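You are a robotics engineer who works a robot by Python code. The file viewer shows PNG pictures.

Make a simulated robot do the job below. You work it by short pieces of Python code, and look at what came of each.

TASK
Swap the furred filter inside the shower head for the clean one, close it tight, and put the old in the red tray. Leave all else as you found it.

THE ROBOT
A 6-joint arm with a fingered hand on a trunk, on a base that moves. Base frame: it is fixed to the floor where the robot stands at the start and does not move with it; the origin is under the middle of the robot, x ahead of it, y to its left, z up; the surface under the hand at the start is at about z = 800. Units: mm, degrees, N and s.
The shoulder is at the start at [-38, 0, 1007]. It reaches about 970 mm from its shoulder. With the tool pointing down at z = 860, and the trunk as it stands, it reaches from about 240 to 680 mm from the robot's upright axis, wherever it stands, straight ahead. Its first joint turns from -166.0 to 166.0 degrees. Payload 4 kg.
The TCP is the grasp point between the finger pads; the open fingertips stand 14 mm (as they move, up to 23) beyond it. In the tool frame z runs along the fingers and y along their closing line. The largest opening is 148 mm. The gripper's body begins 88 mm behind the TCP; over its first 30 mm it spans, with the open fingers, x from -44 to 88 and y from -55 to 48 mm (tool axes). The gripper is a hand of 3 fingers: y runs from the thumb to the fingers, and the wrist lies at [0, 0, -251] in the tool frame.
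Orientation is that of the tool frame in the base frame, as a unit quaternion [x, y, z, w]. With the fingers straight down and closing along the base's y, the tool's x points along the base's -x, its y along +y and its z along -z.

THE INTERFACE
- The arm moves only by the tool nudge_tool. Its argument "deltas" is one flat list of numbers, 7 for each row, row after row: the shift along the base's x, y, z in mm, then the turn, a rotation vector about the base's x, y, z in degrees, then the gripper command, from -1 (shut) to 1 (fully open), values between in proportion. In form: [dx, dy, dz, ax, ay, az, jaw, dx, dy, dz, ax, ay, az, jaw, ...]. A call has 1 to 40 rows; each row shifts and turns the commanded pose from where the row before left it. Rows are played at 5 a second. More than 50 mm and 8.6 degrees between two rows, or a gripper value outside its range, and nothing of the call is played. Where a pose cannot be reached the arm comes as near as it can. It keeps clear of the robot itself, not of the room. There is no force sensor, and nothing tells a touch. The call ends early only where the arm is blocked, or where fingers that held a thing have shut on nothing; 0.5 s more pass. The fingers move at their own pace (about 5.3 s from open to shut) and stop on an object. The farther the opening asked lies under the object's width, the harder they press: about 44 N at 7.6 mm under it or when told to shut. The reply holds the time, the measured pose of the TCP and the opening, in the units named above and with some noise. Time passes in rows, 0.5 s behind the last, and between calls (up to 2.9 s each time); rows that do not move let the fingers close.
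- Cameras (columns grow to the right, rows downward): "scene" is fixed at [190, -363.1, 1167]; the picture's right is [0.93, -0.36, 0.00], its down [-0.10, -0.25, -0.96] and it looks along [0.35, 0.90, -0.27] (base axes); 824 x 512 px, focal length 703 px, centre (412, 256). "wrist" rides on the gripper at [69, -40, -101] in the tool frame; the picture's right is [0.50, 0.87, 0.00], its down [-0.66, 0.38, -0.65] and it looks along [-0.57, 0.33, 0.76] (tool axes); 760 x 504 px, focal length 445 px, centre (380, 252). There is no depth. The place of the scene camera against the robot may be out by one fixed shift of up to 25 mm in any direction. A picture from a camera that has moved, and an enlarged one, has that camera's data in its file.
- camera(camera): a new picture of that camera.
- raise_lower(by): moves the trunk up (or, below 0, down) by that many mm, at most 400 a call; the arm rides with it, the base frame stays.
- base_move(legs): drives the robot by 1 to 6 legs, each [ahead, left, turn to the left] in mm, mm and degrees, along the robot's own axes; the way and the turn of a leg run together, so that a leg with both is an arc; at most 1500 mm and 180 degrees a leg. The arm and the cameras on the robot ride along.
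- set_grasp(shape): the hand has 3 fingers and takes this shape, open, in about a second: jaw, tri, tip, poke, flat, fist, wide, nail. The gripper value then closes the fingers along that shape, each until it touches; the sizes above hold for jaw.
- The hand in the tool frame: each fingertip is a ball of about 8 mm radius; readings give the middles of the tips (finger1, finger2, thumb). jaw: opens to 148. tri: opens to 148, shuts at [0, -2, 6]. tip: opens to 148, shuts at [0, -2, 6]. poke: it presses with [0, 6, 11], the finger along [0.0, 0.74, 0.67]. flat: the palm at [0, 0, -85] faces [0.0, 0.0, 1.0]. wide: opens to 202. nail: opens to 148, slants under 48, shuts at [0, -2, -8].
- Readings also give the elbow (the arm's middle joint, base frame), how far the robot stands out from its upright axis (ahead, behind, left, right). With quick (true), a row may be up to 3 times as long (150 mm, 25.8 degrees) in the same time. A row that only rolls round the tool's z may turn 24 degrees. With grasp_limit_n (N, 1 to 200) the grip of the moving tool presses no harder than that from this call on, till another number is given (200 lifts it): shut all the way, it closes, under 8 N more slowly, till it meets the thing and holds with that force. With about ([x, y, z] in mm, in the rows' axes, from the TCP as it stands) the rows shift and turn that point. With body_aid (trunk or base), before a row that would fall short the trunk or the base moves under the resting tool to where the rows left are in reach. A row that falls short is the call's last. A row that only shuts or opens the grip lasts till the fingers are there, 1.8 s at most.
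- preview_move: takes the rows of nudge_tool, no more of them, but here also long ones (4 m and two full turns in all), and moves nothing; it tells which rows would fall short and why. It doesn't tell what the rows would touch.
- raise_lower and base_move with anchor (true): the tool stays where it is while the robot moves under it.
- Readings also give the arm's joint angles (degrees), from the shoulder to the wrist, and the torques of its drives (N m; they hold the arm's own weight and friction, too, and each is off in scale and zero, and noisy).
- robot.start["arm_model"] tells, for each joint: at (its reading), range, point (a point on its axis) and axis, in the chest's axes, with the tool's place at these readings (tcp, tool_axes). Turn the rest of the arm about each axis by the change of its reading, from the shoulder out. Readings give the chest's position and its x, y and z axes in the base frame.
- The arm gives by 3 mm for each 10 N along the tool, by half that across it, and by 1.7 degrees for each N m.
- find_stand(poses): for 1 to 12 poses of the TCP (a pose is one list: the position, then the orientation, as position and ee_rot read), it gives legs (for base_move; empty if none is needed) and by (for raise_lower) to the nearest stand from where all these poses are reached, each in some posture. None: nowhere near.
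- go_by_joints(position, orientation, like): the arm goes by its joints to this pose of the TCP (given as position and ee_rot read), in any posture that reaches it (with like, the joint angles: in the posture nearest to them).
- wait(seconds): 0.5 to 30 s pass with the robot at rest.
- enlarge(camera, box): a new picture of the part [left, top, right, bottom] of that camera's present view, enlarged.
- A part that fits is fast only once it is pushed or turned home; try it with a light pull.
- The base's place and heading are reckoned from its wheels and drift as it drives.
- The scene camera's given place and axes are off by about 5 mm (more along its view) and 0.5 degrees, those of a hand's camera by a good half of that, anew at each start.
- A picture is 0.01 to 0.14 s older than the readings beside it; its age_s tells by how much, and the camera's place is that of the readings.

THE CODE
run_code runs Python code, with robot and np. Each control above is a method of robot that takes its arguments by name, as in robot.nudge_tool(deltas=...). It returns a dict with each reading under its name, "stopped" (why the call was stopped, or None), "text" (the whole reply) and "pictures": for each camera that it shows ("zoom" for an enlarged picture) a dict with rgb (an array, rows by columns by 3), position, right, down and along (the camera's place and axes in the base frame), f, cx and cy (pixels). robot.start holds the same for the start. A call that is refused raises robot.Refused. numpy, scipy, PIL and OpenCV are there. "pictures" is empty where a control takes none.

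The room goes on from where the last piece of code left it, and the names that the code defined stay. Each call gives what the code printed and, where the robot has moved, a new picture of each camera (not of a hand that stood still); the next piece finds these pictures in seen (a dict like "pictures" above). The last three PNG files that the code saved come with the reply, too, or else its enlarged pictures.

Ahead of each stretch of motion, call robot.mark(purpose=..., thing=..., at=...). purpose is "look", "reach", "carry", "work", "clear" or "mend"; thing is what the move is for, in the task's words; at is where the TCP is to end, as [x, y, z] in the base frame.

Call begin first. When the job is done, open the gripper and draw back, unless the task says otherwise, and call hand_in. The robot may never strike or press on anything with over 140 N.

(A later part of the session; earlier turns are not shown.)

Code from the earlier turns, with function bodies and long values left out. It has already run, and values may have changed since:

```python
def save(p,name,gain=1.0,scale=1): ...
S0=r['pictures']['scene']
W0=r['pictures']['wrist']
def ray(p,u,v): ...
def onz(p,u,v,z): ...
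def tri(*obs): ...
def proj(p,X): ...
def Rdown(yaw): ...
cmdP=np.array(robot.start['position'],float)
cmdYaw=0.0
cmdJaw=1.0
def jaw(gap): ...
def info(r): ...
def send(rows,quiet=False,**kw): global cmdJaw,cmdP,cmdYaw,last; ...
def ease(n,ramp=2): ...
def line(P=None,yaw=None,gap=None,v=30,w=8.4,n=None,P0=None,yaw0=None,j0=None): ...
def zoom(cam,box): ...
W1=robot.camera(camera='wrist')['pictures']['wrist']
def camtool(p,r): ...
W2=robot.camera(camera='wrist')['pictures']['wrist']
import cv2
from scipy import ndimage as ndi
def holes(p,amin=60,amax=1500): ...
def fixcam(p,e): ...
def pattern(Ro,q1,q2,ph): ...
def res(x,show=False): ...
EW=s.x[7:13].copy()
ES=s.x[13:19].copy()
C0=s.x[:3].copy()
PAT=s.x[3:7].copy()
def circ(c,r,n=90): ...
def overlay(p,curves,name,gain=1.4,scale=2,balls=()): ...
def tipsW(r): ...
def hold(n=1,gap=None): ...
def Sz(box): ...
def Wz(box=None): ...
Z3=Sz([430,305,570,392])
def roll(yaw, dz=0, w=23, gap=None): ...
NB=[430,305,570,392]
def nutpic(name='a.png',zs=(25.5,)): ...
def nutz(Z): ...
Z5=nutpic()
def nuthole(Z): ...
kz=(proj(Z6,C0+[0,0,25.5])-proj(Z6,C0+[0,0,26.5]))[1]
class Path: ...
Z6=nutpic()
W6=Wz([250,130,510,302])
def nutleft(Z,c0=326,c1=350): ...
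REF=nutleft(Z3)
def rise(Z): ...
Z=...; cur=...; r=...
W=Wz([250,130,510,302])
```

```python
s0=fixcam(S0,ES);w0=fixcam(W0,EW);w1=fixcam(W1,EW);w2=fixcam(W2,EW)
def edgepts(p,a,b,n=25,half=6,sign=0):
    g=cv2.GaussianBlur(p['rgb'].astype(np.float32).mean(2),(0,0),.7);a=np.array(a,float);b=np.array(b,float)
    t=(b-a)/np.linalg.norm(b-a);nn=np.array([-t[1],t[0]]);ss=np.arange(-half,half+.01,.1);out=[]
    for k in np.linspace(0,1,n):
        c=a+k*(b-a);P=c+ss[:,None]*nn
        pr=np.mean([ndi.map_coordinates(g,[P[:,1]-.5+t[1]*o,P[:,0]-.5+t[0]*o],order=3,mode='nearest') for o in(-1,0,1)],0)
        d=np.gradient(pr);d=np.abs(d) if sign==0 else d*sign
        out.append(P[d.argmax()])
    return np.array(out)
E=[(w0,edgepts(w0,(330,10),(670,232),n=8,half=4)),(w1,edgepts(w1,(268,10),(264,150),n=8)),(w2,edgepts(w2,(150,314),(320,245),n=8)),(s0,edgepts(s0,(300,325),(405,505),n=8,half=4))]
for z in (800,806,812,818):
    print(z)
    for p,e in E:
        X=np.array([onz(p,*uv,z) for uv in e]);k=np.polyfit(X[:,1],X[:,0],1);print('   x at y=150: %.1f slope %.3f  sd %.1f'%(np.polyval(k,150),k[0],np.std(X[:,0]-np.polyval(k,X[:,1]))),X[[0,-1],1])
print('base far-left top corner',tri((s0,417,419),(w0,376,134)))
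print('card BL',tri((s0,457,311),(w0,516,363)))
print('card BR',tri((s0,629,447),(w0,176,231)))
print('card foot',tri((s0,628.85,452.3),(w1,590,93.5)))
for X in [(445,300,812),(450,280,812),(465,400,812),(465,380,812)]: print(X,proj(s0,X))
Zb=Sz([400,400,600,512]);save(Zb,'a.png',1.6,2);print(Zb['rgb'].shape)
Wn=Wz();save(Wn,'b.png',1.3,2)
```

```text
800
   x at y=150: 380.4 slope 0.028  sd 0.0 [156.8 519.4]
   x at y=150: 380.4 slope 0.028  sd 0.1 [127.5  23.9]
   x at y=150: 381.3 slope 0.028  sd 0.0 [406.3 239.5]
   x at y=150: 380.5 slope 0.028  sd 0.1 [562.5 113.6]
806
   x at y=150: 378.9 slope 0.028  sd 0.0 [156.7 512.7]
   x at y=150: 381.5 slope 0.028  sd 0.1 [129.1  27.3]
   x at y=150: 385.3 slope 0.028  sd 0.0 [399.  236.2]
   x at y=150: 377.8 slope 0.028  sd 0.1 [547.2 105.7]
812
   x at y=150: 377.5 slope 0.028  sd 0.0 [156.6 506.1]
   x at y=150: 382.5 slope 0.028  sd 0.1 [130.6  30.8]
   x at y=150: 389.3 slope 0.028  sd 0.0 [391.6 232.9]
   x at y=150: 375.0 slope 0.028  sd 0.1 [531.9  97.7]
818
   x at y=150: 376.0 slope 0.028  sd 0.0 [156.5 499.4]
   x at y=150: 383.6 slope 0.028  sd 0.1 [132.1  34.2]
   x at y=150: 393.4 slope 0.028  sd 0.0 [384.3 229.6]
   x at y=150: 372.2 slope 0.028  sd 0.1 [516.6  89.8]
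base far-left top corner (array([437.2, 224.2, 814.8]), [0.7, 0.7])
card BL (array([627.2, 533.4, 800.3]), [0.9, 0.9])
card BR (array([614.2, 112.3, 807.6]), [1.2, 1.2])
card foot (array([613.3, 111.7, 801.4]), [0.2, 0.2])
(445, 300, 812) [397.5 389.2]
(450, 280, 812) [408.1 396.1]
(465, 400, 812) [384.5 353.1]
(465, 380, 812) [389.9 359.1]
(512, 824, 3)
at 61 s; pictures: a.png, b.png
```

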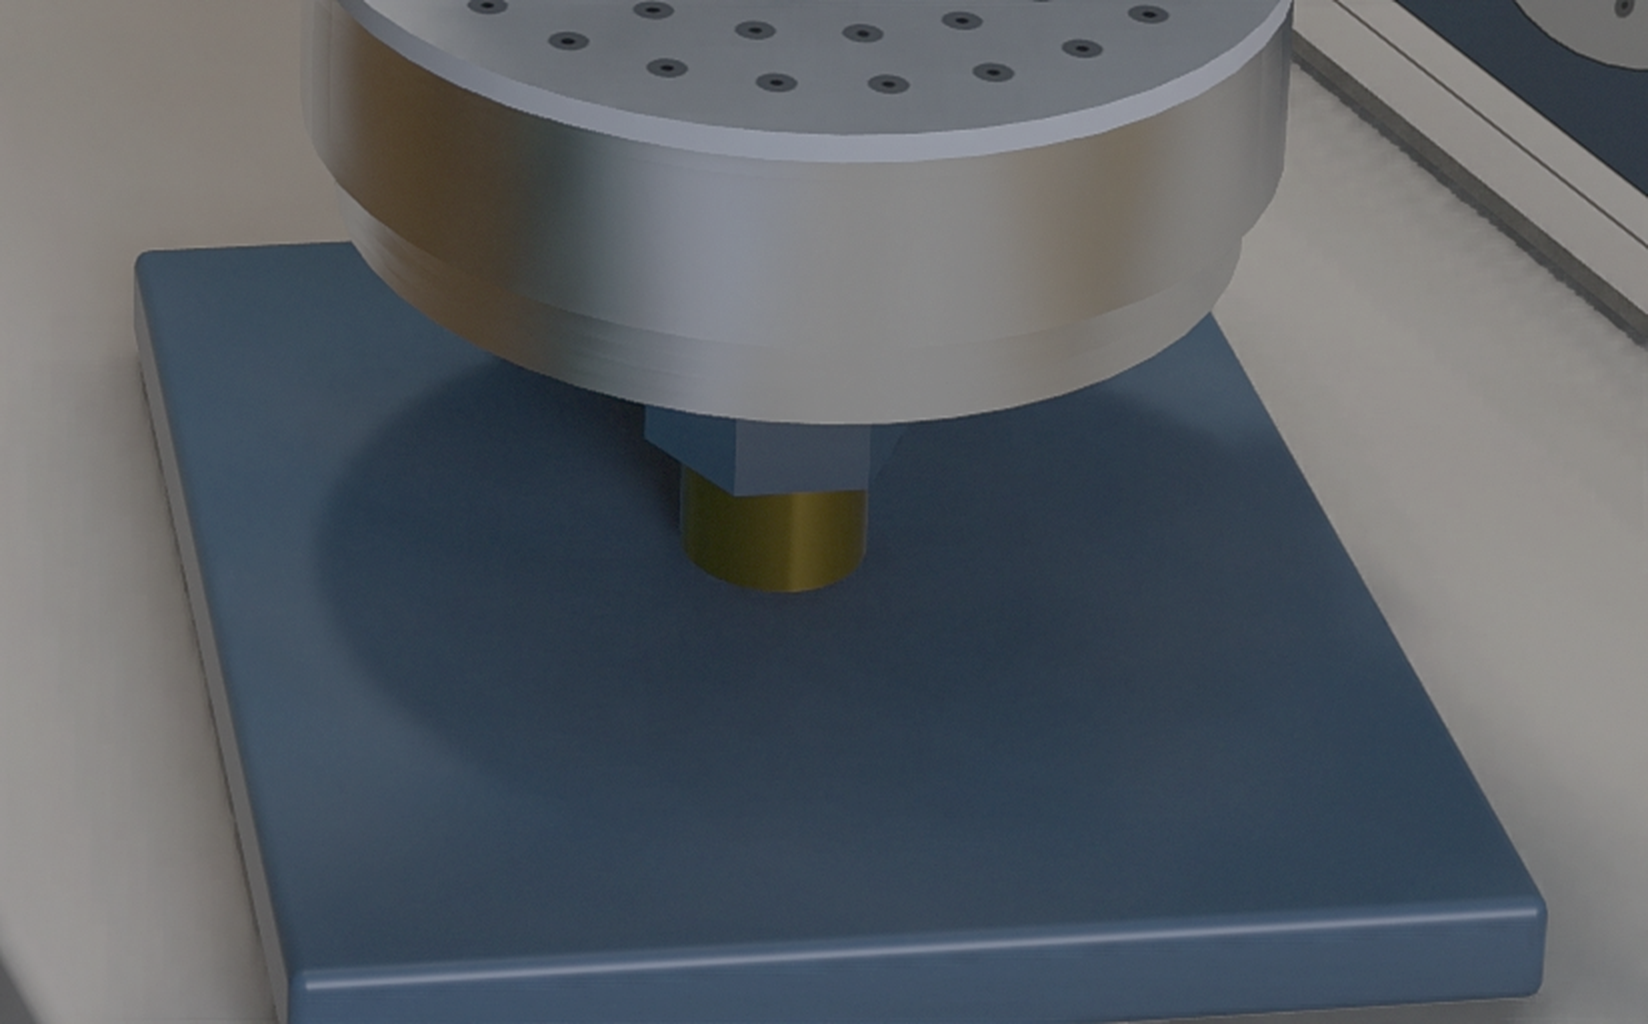

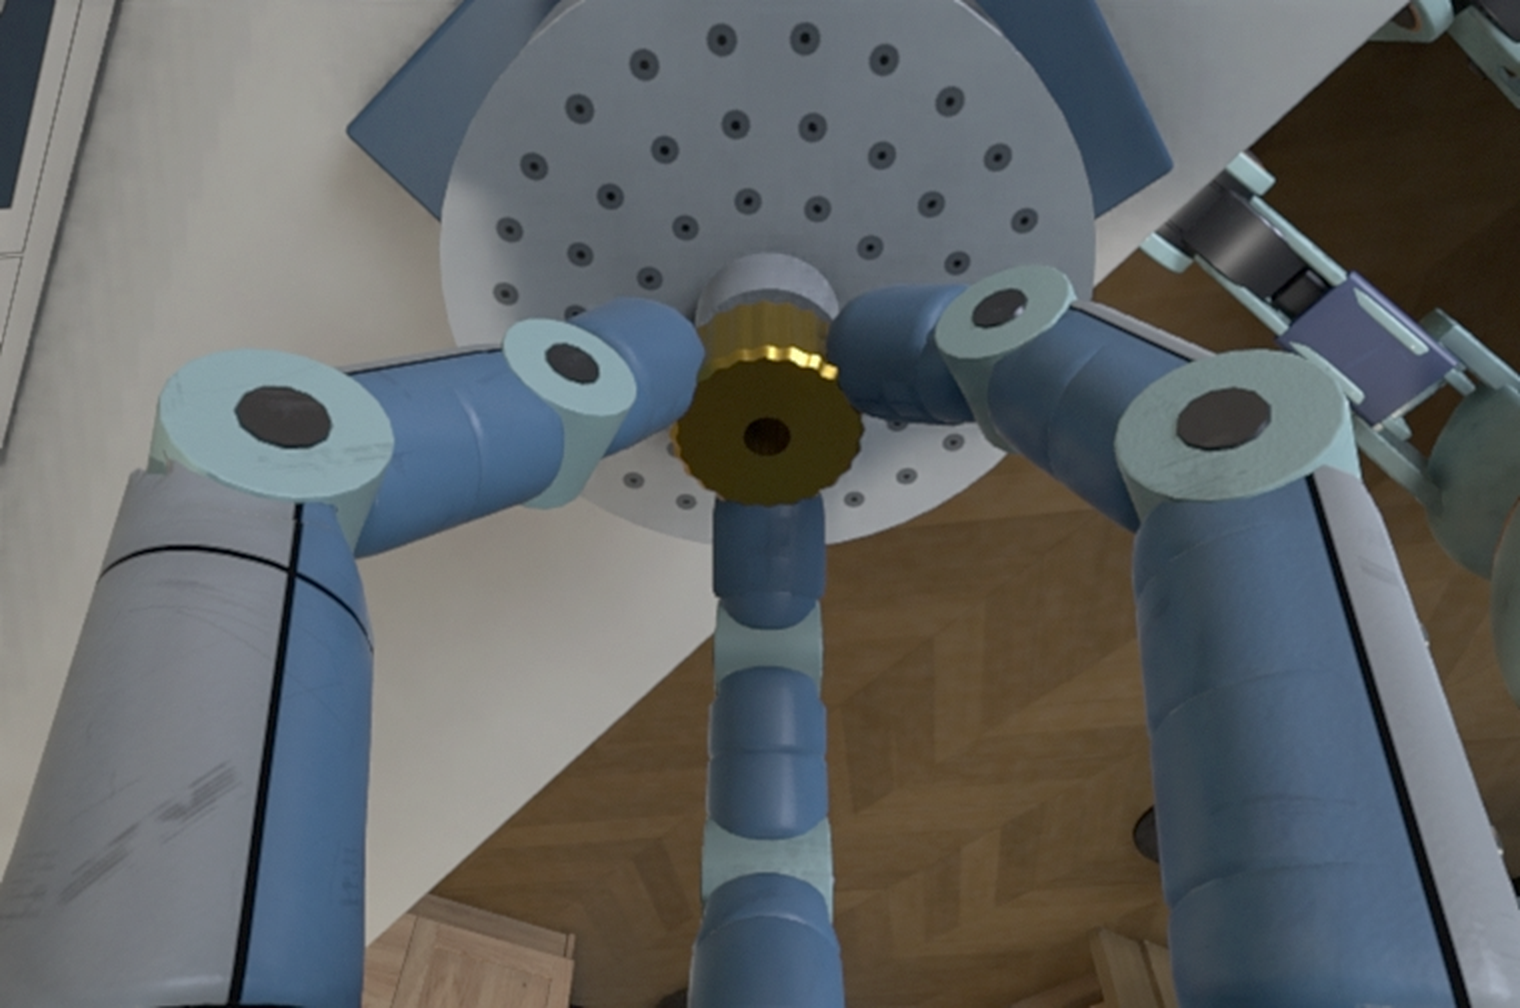

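```python
def curve(s,pts,yaw=None,gap=None,blend=30,vmax=32,v0=4,v1=3,acc=9,yspan=(0.1,0.9),gap_from=0.0):
    P=[s.P.copy()]+[np.array(p,float) for p in pts];D=[P[0]]
    bl=blend if hasattr(blend,'__len__') else [blend]*len(P)
    for i in range(1,len(P)-1):
        a=P[i-1]-P[i];b=P[i+1]-P[i];la=np.linalg.norm(a);lb=np.linalg.norm(b)
        A=P[i]+a/la*min(bl[i-1],la*(1 if i==1 else .5));B=P[i]+b/lb*min(bl[i-1],lb*(1 if i==len(P)-2 else .5))
        for t in np.linspace(0,1,15): D.append((1-t)**2*A+2*t*(1-t)*P[i]+t*t*B)
    D.append(P[-1]);D=np.array(D);sl=np.r_[0,np.cumsum(np.linalg.norm(np.diff(D,axis=0),axis=1))];L=sl[-1]
    ss=np.linspace(0,L,2000);v=np.minimum(vmax,np.minimum(np.sqrt(v0**2+2*acc*ss),np.sqrt(v1**2+2*acc*(L-ss))))
    t=np.r_[0,np.cumsum(np.diff(ss)/v[1:])];a=0 if yaw is None else yaw-s.yaw
    n=int(np.ceil(max(t[-1],abs(a)/8.5/(yspan[1]-yspan[0]))))
    u=np.linspace(0,1,n+1);sk=np.interp(u*t[-1],t,ss);X=np.c_[[np.interp(sk,sl,D[:,k]) for k in range(3)]].T
    Y=a*np.clip((u-yspan[0])/(yspan[1]-yspan[0]),0,1);j0=s.j
    return s.add([[*(X[i+1]-X[i]),0,0,Y[i+1]-Y[i],(jaw(gap) if gap is not None and u[i]>=gap_from else j0)] for i in range(n)])
Path.curve=curve
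def prev(s):
    print(robot.preview_move(deltas=[float(x) for x in np.ravel(s.rows)])['text']);return s
Path.prev=prev
def trace(s):
    a=np.array(s.rows);print(np.c_[cmdP+np.cumsum(a[:,:3],0),cmdYaw+np.cumsum(a[:,5]),(a[:,6]+1)*74]);return s
Path.trace=trace
robot.mark(purpose='carry',thing='brass nut (set aside on the table)',at=[450,300,814])
p=Path().curve([[480.7,137.5,950],[450,300,945],[450,300,822]],yaw=0,blend=[14,55],acc=7).trace().prev()
r=p.go()
Z=Sz([340,340,460,415]);overlay(Z,[circ([450,300,800],14)],'a.png',scale=1.5,balls=[(t,8) for t in tipsW(r)])
Zr=Sz(NB);overlay(Zr,[circ(C0+[0,0,20.7],2,12),pattern(*PAT)+C0],'b.png',scale=2)
```

```text
[[480.7 137.5 931.2  96.    0. ]
 [480.5 138.3 942.   92.    0. ]
 [478.2 150.7 949.6  84.    0. ]
 [474.3 171.1 949.   76.    0. ]
 [469.6 196.3 948.2  68.    0. ]
 [464.6 222.7 947.4  60.    0. ]
 [459.6 249.2 946.4  52.    0. ]
 [454.8 274.7 940.2  44.    0. ]
 [451.2 293.4 921.8  36.    0. ]
 [450.  299.8 895.9  28.    0. ]
 [450.  300.  871.2  20.    0. ]
 [450.  300.  851.5  12.    0. ]
 [450.  300.  836.7   4.    0. ]
 [450.  300.  826.9   0.    0. ]
 [450.  300.  822.    0.    0. ]]
every row is in reach
fingertips at the last pose, as now bent (base frame): [[432.0, 309.0, 818.0], [464.0, 309.0, 818.0], [449.0, 281.0, 818.0]]
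t 64.3 stop None | cmd [450. 300. 822.] 0.0 | pos [448.1 299.7 823.2] roterr [0.0, 0.11, -0.11] gap 25.3
   tips [[16.8, 8.4, 4.9], [-15.4, 9.7, 5.6], [-0.1, -18.3, 5.0]] centre [447.7 299.6 818. ]
   q [-32.8, 32.6, 0.0, 86.6, -7.6, 51.8, -52.9] tau [-3.15, -19.68, -0.6, -6.97, -0.08, -0.05, -0.06]
at 64 s; pictures: scene, wrist, a.png, b.png
```

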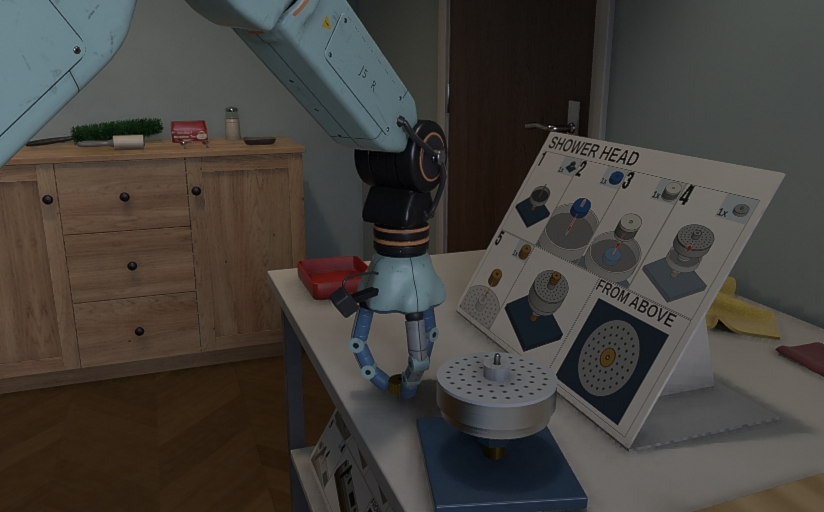

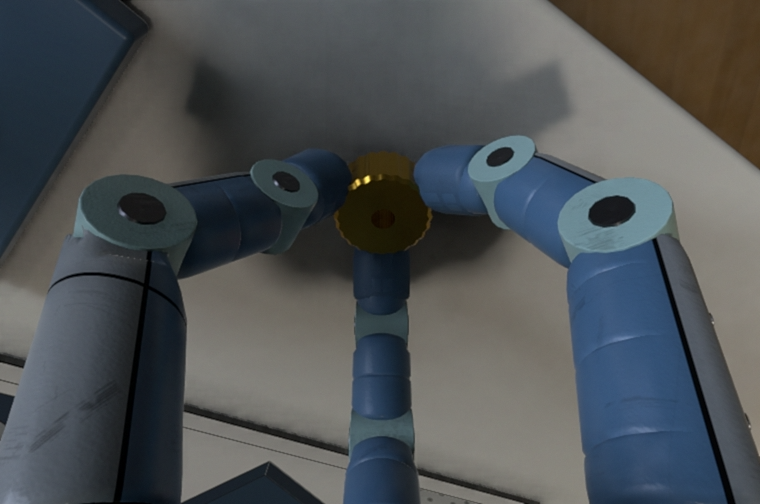

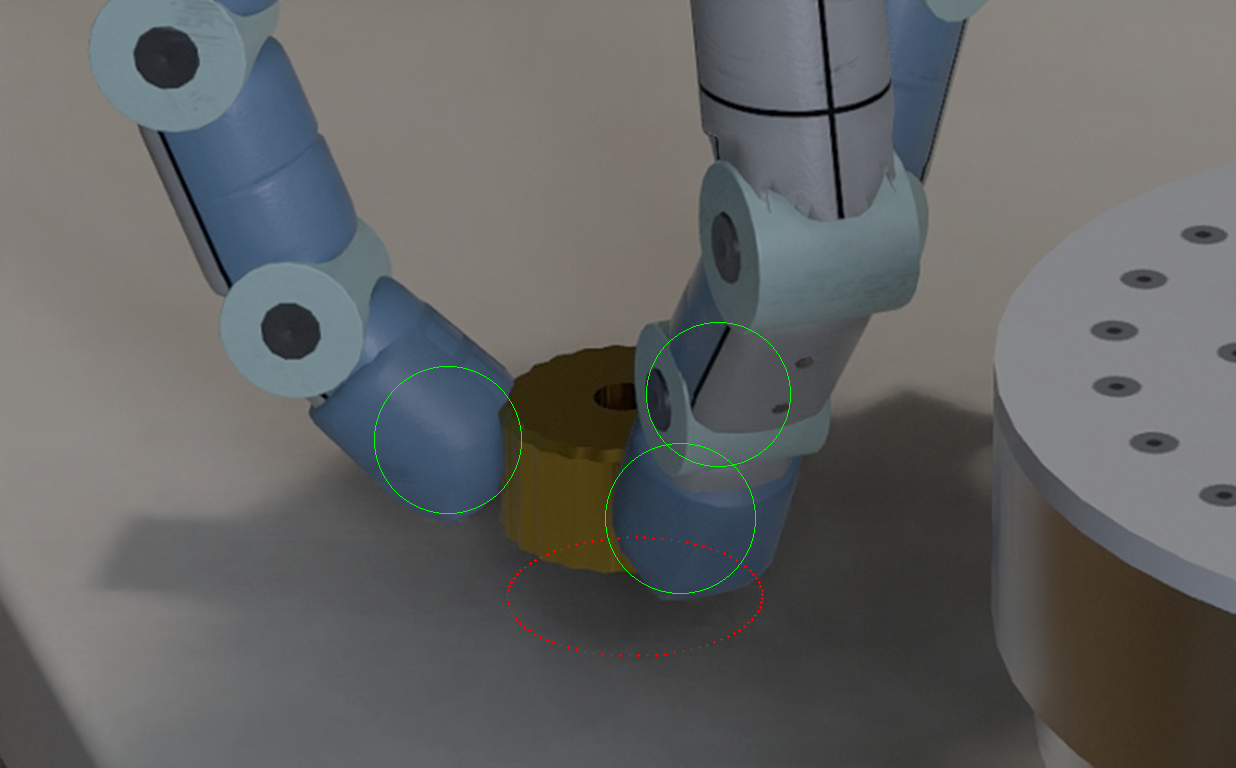

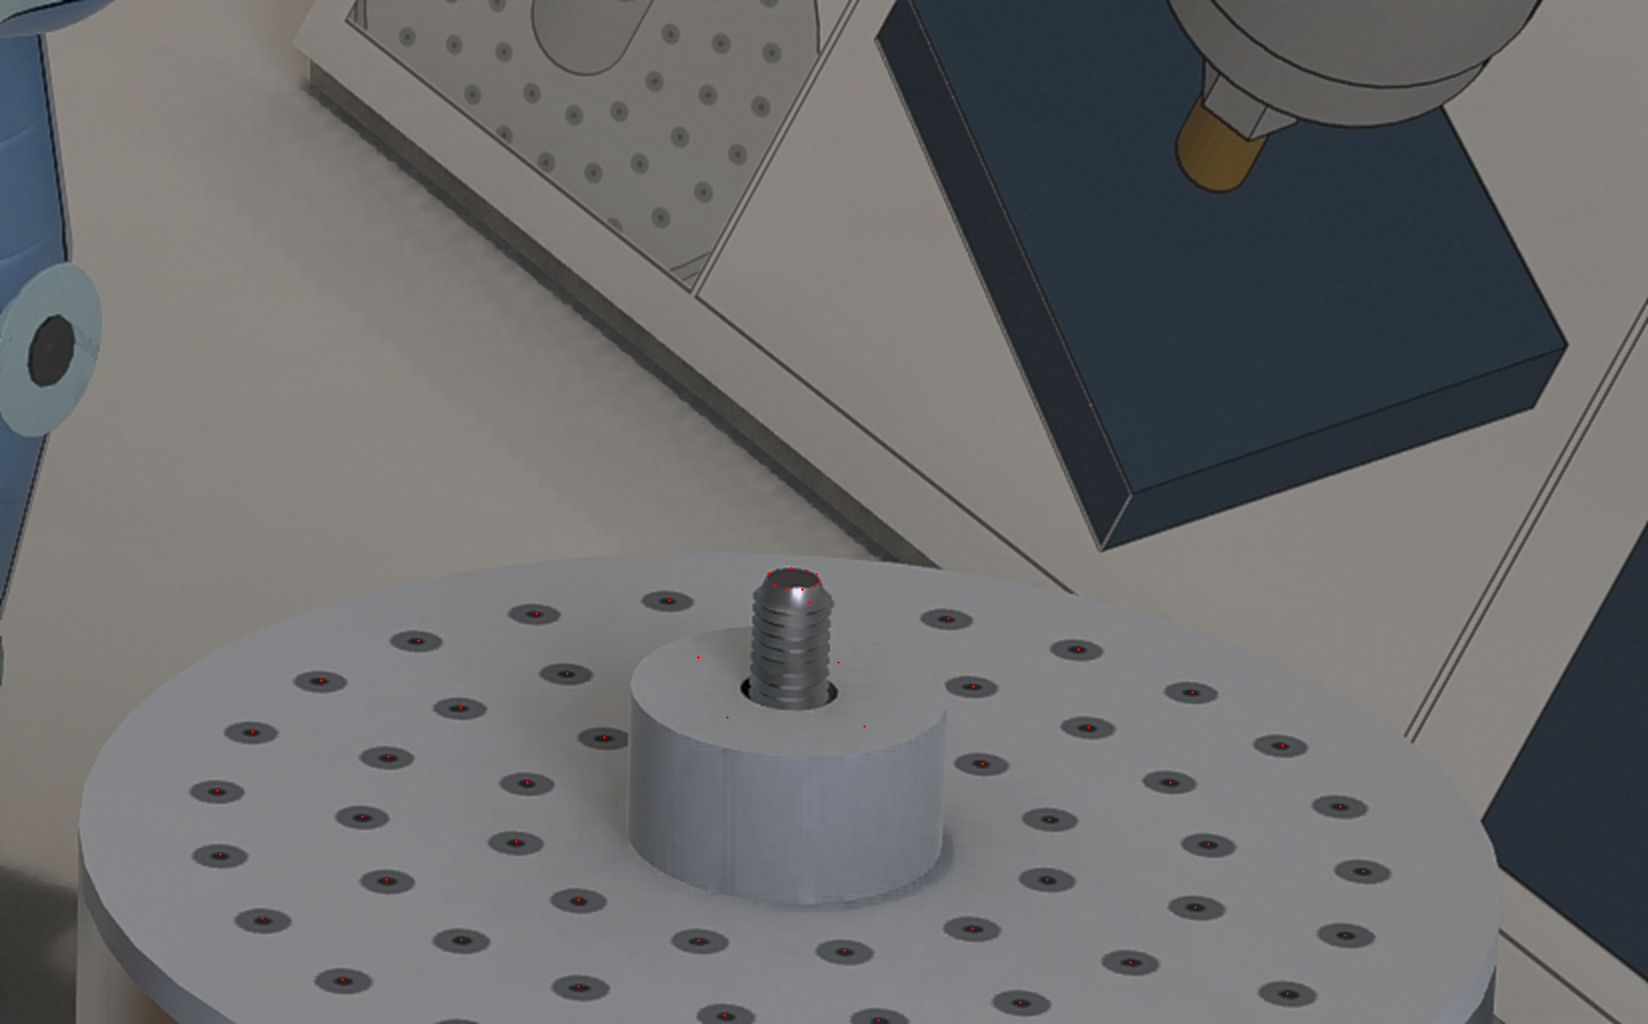

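```python
r=Path().to([450,300,812.3],v=4).go()
robot.mark(purpose='clear',thing='brass nut',at=[450,300,850])
r=Path().grip(40).go()
assert r['finger_gap']>35
robot.mark(purpose='reach',thing='face plate of the shower head',at=[480,137.6,890])
r=Path().curve([[450,300,948],[480.3,137.6,948],[480.3,137.6,922]],yaw=-90,gap=126,blend=[50,26],acc=7,gap_from=0.05).go()
Z=Sz([340,340,460,415]);overlay(Z,[circ([448,300,800],14),circ([448,300,814],3.2,20)],'a.png',scale=1)
W7=Wz();overlay(W7,[circ(C0+[0,0,20.7],2,12),pattern(*PAT)+C0],'b.png',scale=2);R7=r
ZN=Z
```

```text
t 65.3 stop None | cmd [450.  300.  812.3] 0.0 | pos [449.  299.1 813.7] roterr [0.0, 0.11, 0.0] gap 25.4
   tips [[16.8, 8.4, 4.9], [-15.4, 9.7, 5.6], [-0.1, -18.3, 5.0]] centre [448.6 299.  808.5]
   q [-32.7, 33.3, 0.0, 87.0, -7.7, 50.8, -52.9] tau [-3.0, -19.87, -0.5, -6.89, -0.04, 0.05, 0.01]
t 66.4 stop None | cmd [450.  300.  812.3] 0.0 | pos [449.  299.2 814.1] roterr [0.0, 0.11, 0.0] gap 43.8
   tips [[25.0, 14.3, 5.6], [-26.9, 15.5, 4.9], [-0.1, -28.3, 5.5]] centre [449.7 299.7 808.8]
   q [-32.7, 33.2, 0.0, 87.0, -7.7, 50.8, -52.9] tau [-2.69, -19.31, -0.54, -6.46, -0.06, 0.0, 0.0]
t 69.6 stop None | cmd [480.3 137.6 922. ] -90.0 | pos [480.2 137.2 922. ] roterr [-0.0, 0.16, -0.08] gap 124.0
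   tips [[61.2, 35.7, 5.9], [-60.6, 35.4, 5.6], [-0.2, -70.9, 5.8]] centre [480.3 137.3 916.2]
   q [-16.0, 19.0, 0.0, 90.5, -3.4, 60.0, 17.5] tau [-2.12, -17.56, -0.57, -6.95, -0.12, -0.07, -0.07]
at 70 s; pictures: scene, wrist, a.png, b.png
```

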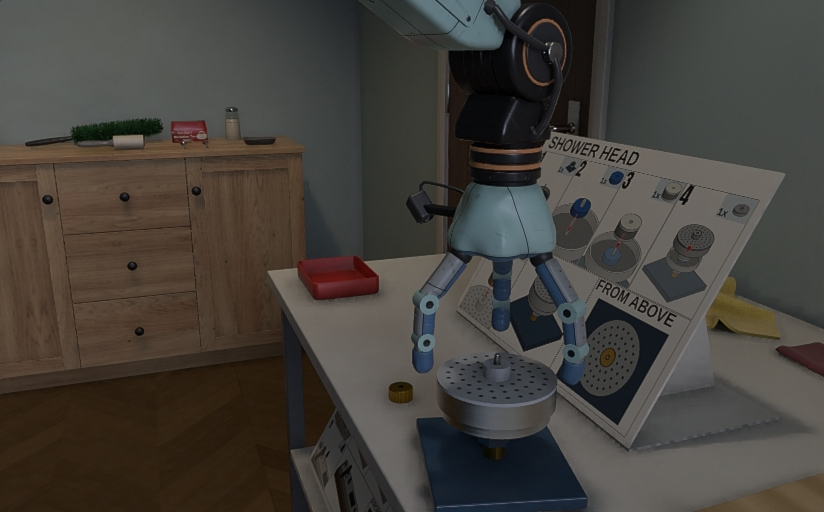

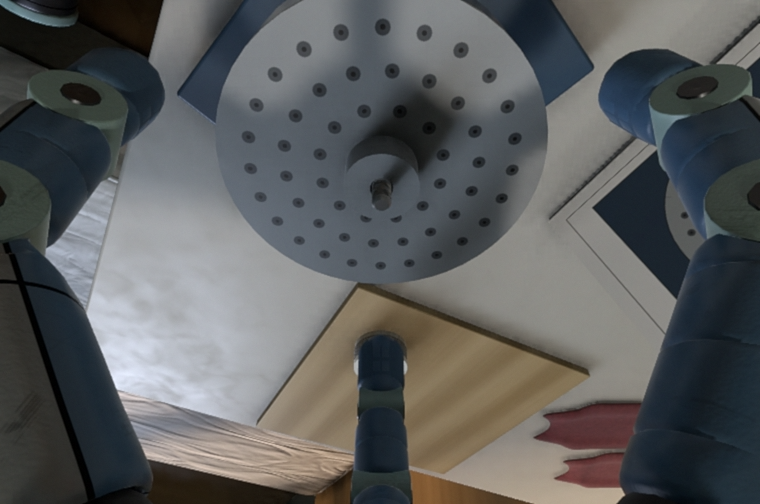

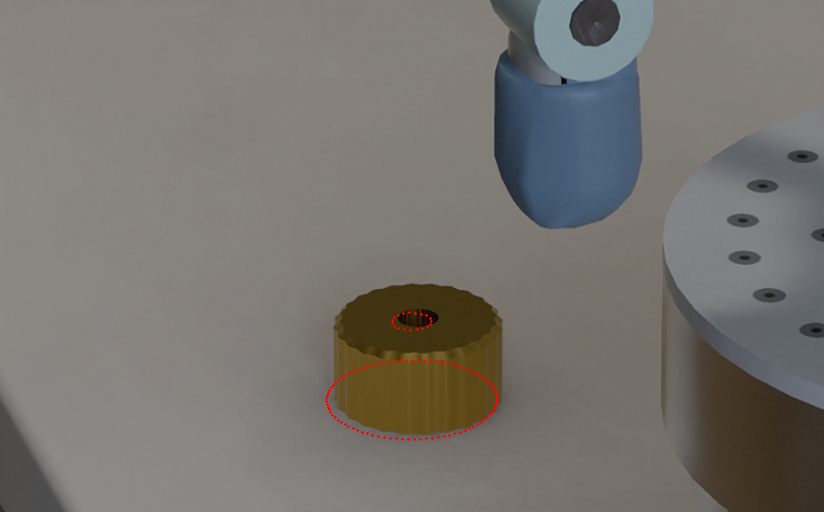

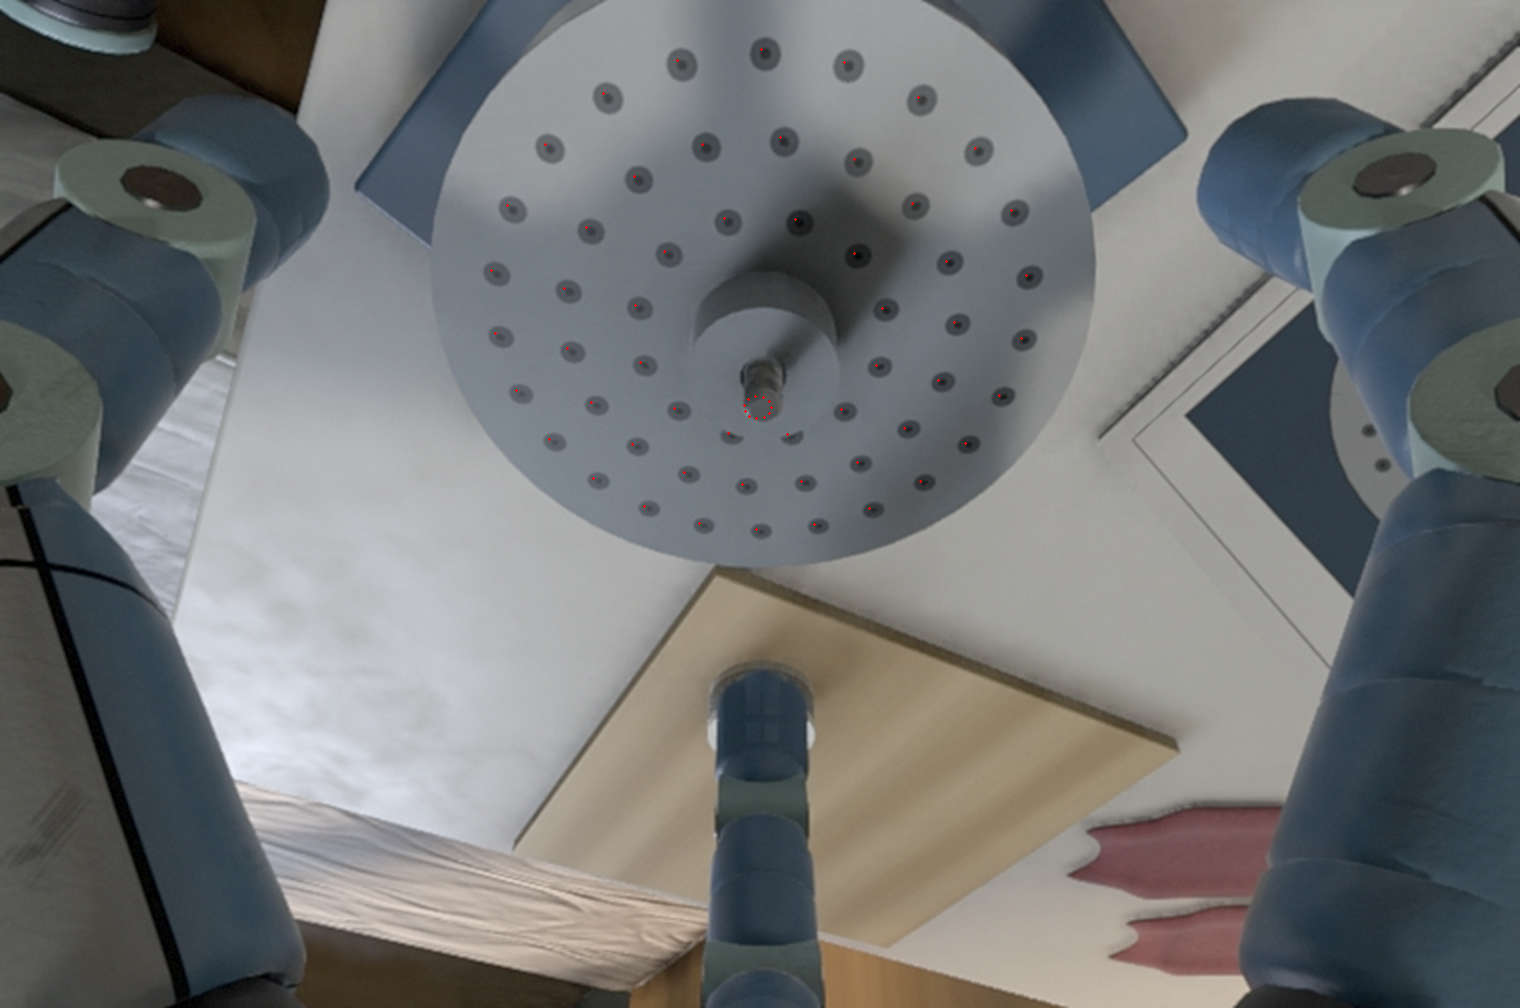

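```python
NUT=onz(ZN,418.5,318,814);print(NUT)
print('board corners',tri((w1,451,201),(W7,359,287)),tri((w1,683,231.5),(W7,589.5,375)),tri((w1,403,351),(W7,256.5,424)))
r=Path().to([480.0,137.7,890],gap=118,v=12).grip(0).go(grasp_limit_n=15)
Z=Sz([400,320,600,445]);overlay(Z,[circ(C0+[0,0,20.7],2,12),pattern(*PAT)+C0,circ(C0+[0,0,-24],53.5)],'a.png',scale=1.5,balls=[(t,8) for t in tipsW(r)])
```

```text
[449.5 300.8 814. ]
board corners (array([536.7,   7.4, 809. ]), [0.4, 0.4]) (array([750.2,  11.7, 810.3]), [0.5, 0.5]) (array([ 538.7, -206.8,  808.3]), [0.4, 0.4])
t 71.8 stop None | cmd [480.  137.7 890. ] -90.0 | pos [479.3 137.9 891.2] roterr [-0.0, 0.16, -0.0] gap 101.9
   tips [[51.2, 29.3, 6.3], [-51.4, 29.1, 5.6], [-1.0, -59.5, 6.0]] centre [478.9 137.5 885.2]
   q [-15.9, 20.9, 0.0, 92.9, -3.6, 55.6, 17.7] tau [-1.76, -16.84, -0.44, -6.14, 0.02, 0.49, -0.01]
at 72 s; pictures: scene, wrist, a.png
```

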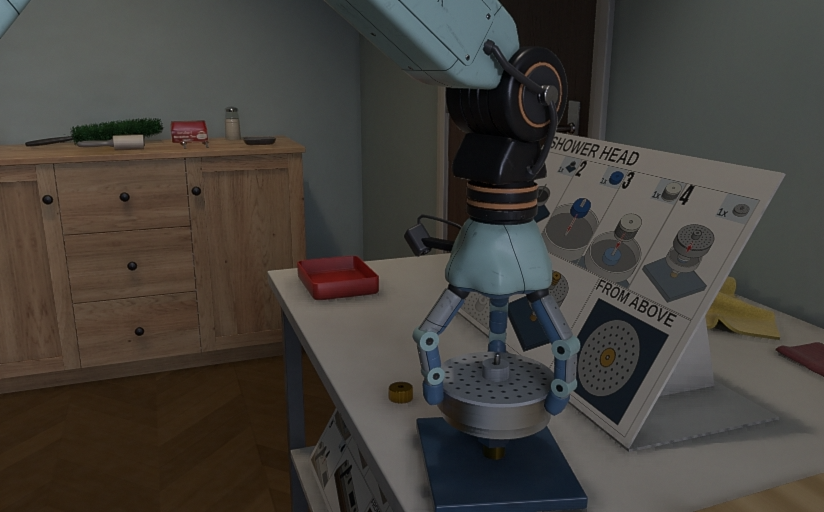

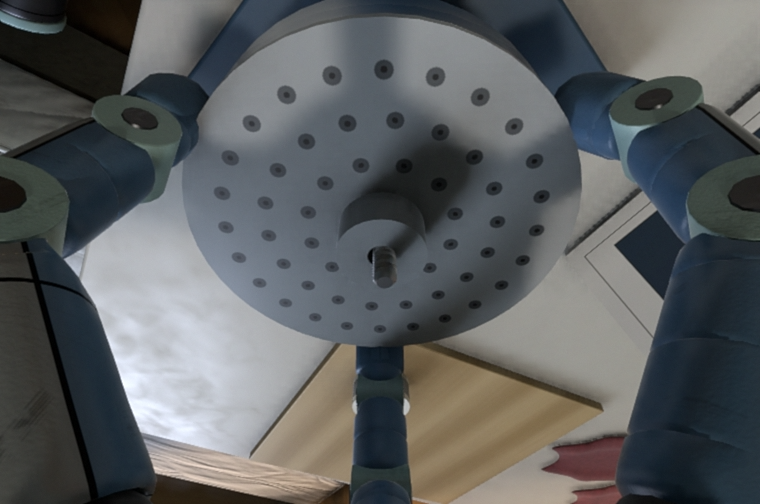

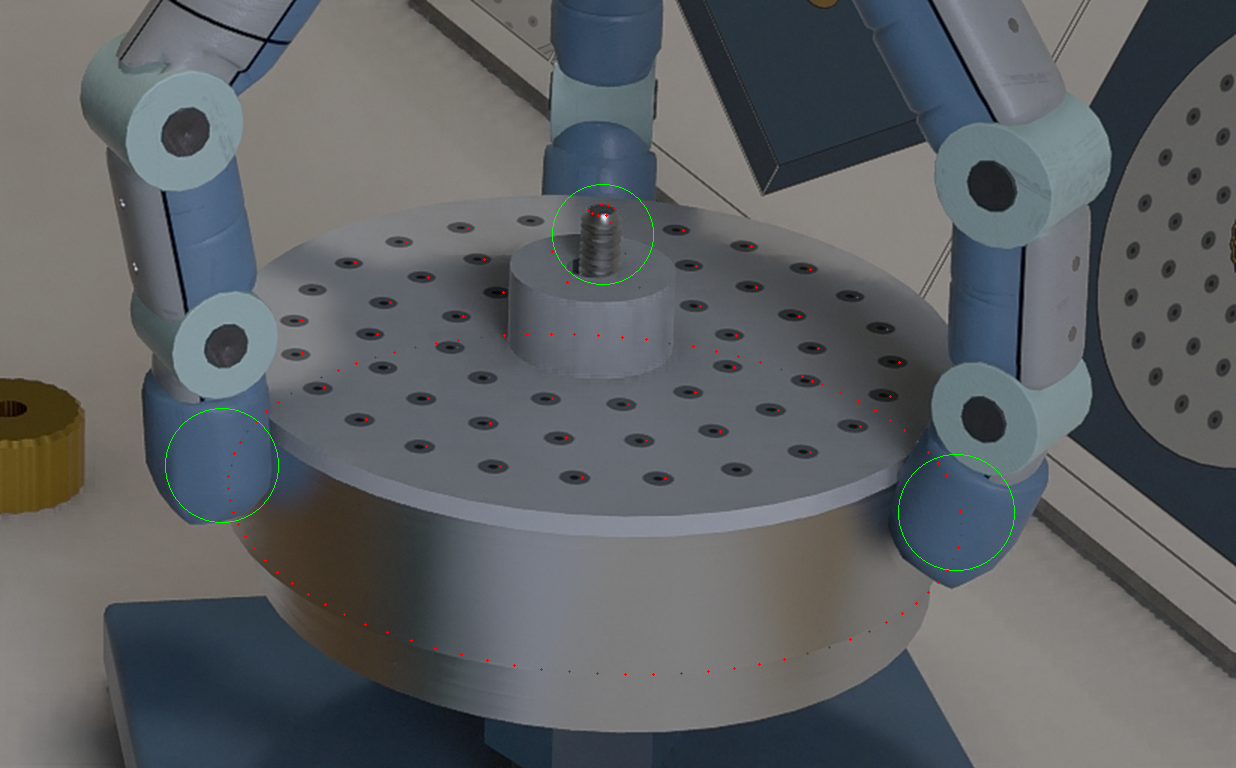

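```python
robot.mark(purpose='carry',thing='face plate (lift off and set aside)',at=[472,412,821])
r=Path().add([[0.7,-0.1,1.5,0,0,0,-1],[0,0,3,0,0,0,-1],[0,0,4.5,0,0,0,-1]]+[[0,0,6,0,0,0,-1]]*3+[[0,0,10,0,0,0,-1],[0,0,12,0,0,0,-1],[0,0,10,0,0,0,-1],[0,0,5,0,0,0,-1]]).go()
Z8=Sz([400,320,600,445]);overlay(Z8,[circ(C0+[0,0,20.7],2,12)],'a.png',scale=2,gain=1.6)
```

```text
t 74.1 stop None | cmd [480.7 137.6 954. ] -90.0 | pos [478.7 137.7 955.9] roterr [0.08, 0.08, -0.0] gap 101.1
   tips [[49.6, 28.0, 6.4], [-51.6, 28.5, 6.5], [-1.0, -59.5, 6.0]] centre [477.7 136.7 949.6]
   q [-16.3, 16.9, 0.0, 87.9, -3.4, 64.5, 17.5] tau [-1.96, -16.49, -0.49, -7.61, -0.04, 0.1, 0.02]
at 74 s; pictures: scene, wrist, a.png
```

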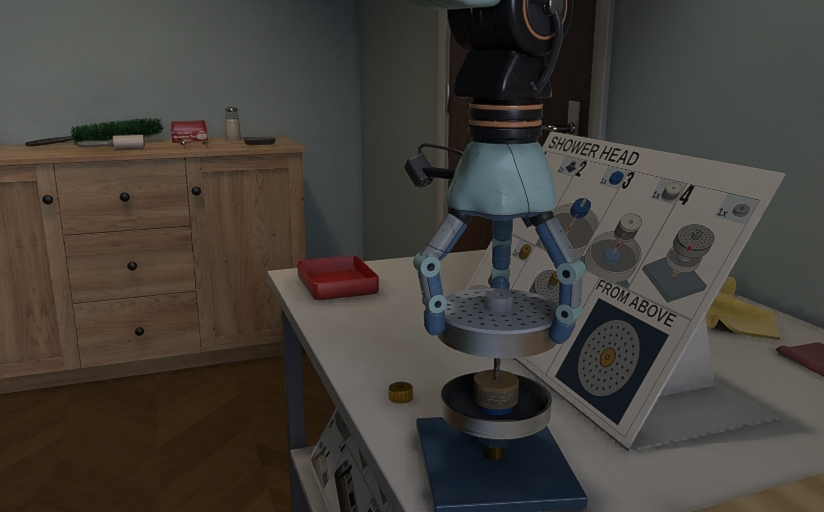

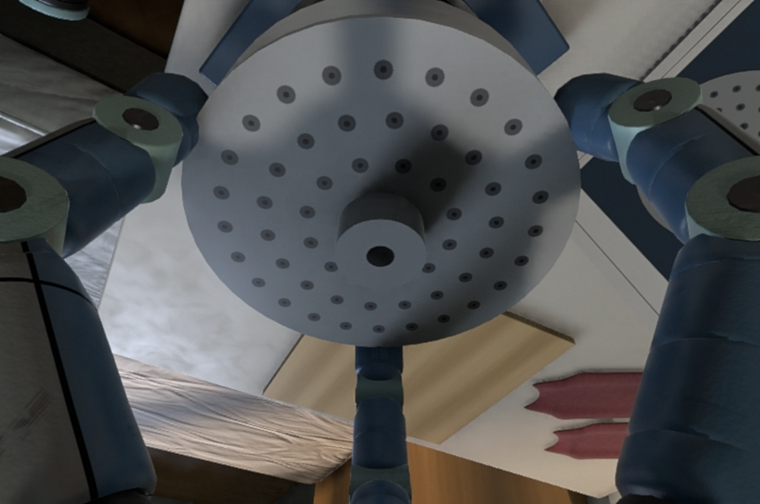

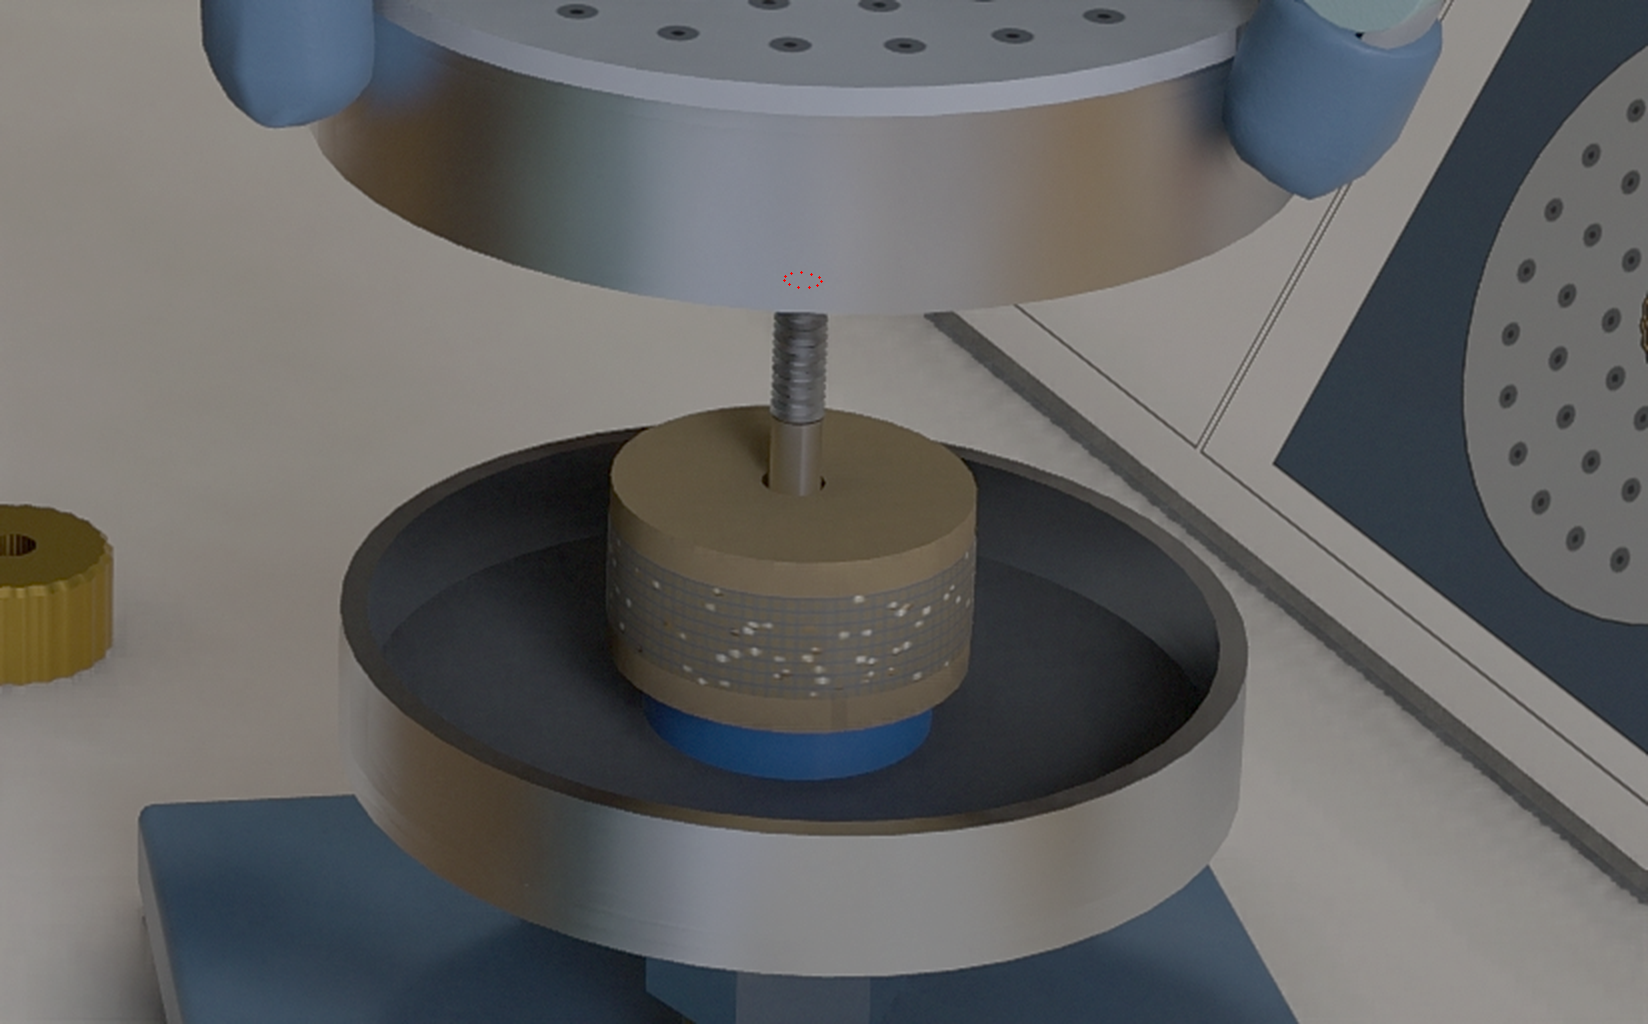

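```python
p=Path().curve([[472,412,954],[472,412,820]],blend=[85],acc=6,v1=2).prev()
r=p.go()
Z9=Sz([310,270,470,370]);overlay(Z9,[circ([472,412,800],53.5),circ([472,412,836],3.6,20)],'a.png',scale=1.5,gain=1.6)
Z8=Sz([420,340,580,440]);A0=np.array([C0[0],C0[1],0]);overlay(Z8,[circ(C0+[0,0,20.7],2,12),circ(A0+[0,0,890.5],20),circ(A0+[0,0,870.5],20),circ(A0+[0,0,874],49)],'b.png',scale=1.5,gain=1.6)
```

```text
every row is in reach
fingertips at the last pose, as now bent (base frame): [[500.0, 462.0, 815.0], [500.0, 360.0, 815.0], [412.0, 412.0, 815.0]]
t 77.8 stop None | cmd [472. 412. 820.] -90.0 | pos [470.1 411.4 823. ] roterr [-0.0, 0.16, -0.0] gap 101.1
   tips [[50.8, 29.3, 5.9], [-50.8, 29.7, 6.5], [-1.0, -59.5, 6.0]] centre [469.9 411.1 816.9]
   q [-40.3, 46.2, 0.0, 61.7, -7.9, 63.8, 43.3] tau [-2.81, -19.84, -0.55, -6.31, 0.0, -0.02, -0.06]
at 78 s; pictures: scene, wrist, a.png, b.png
```

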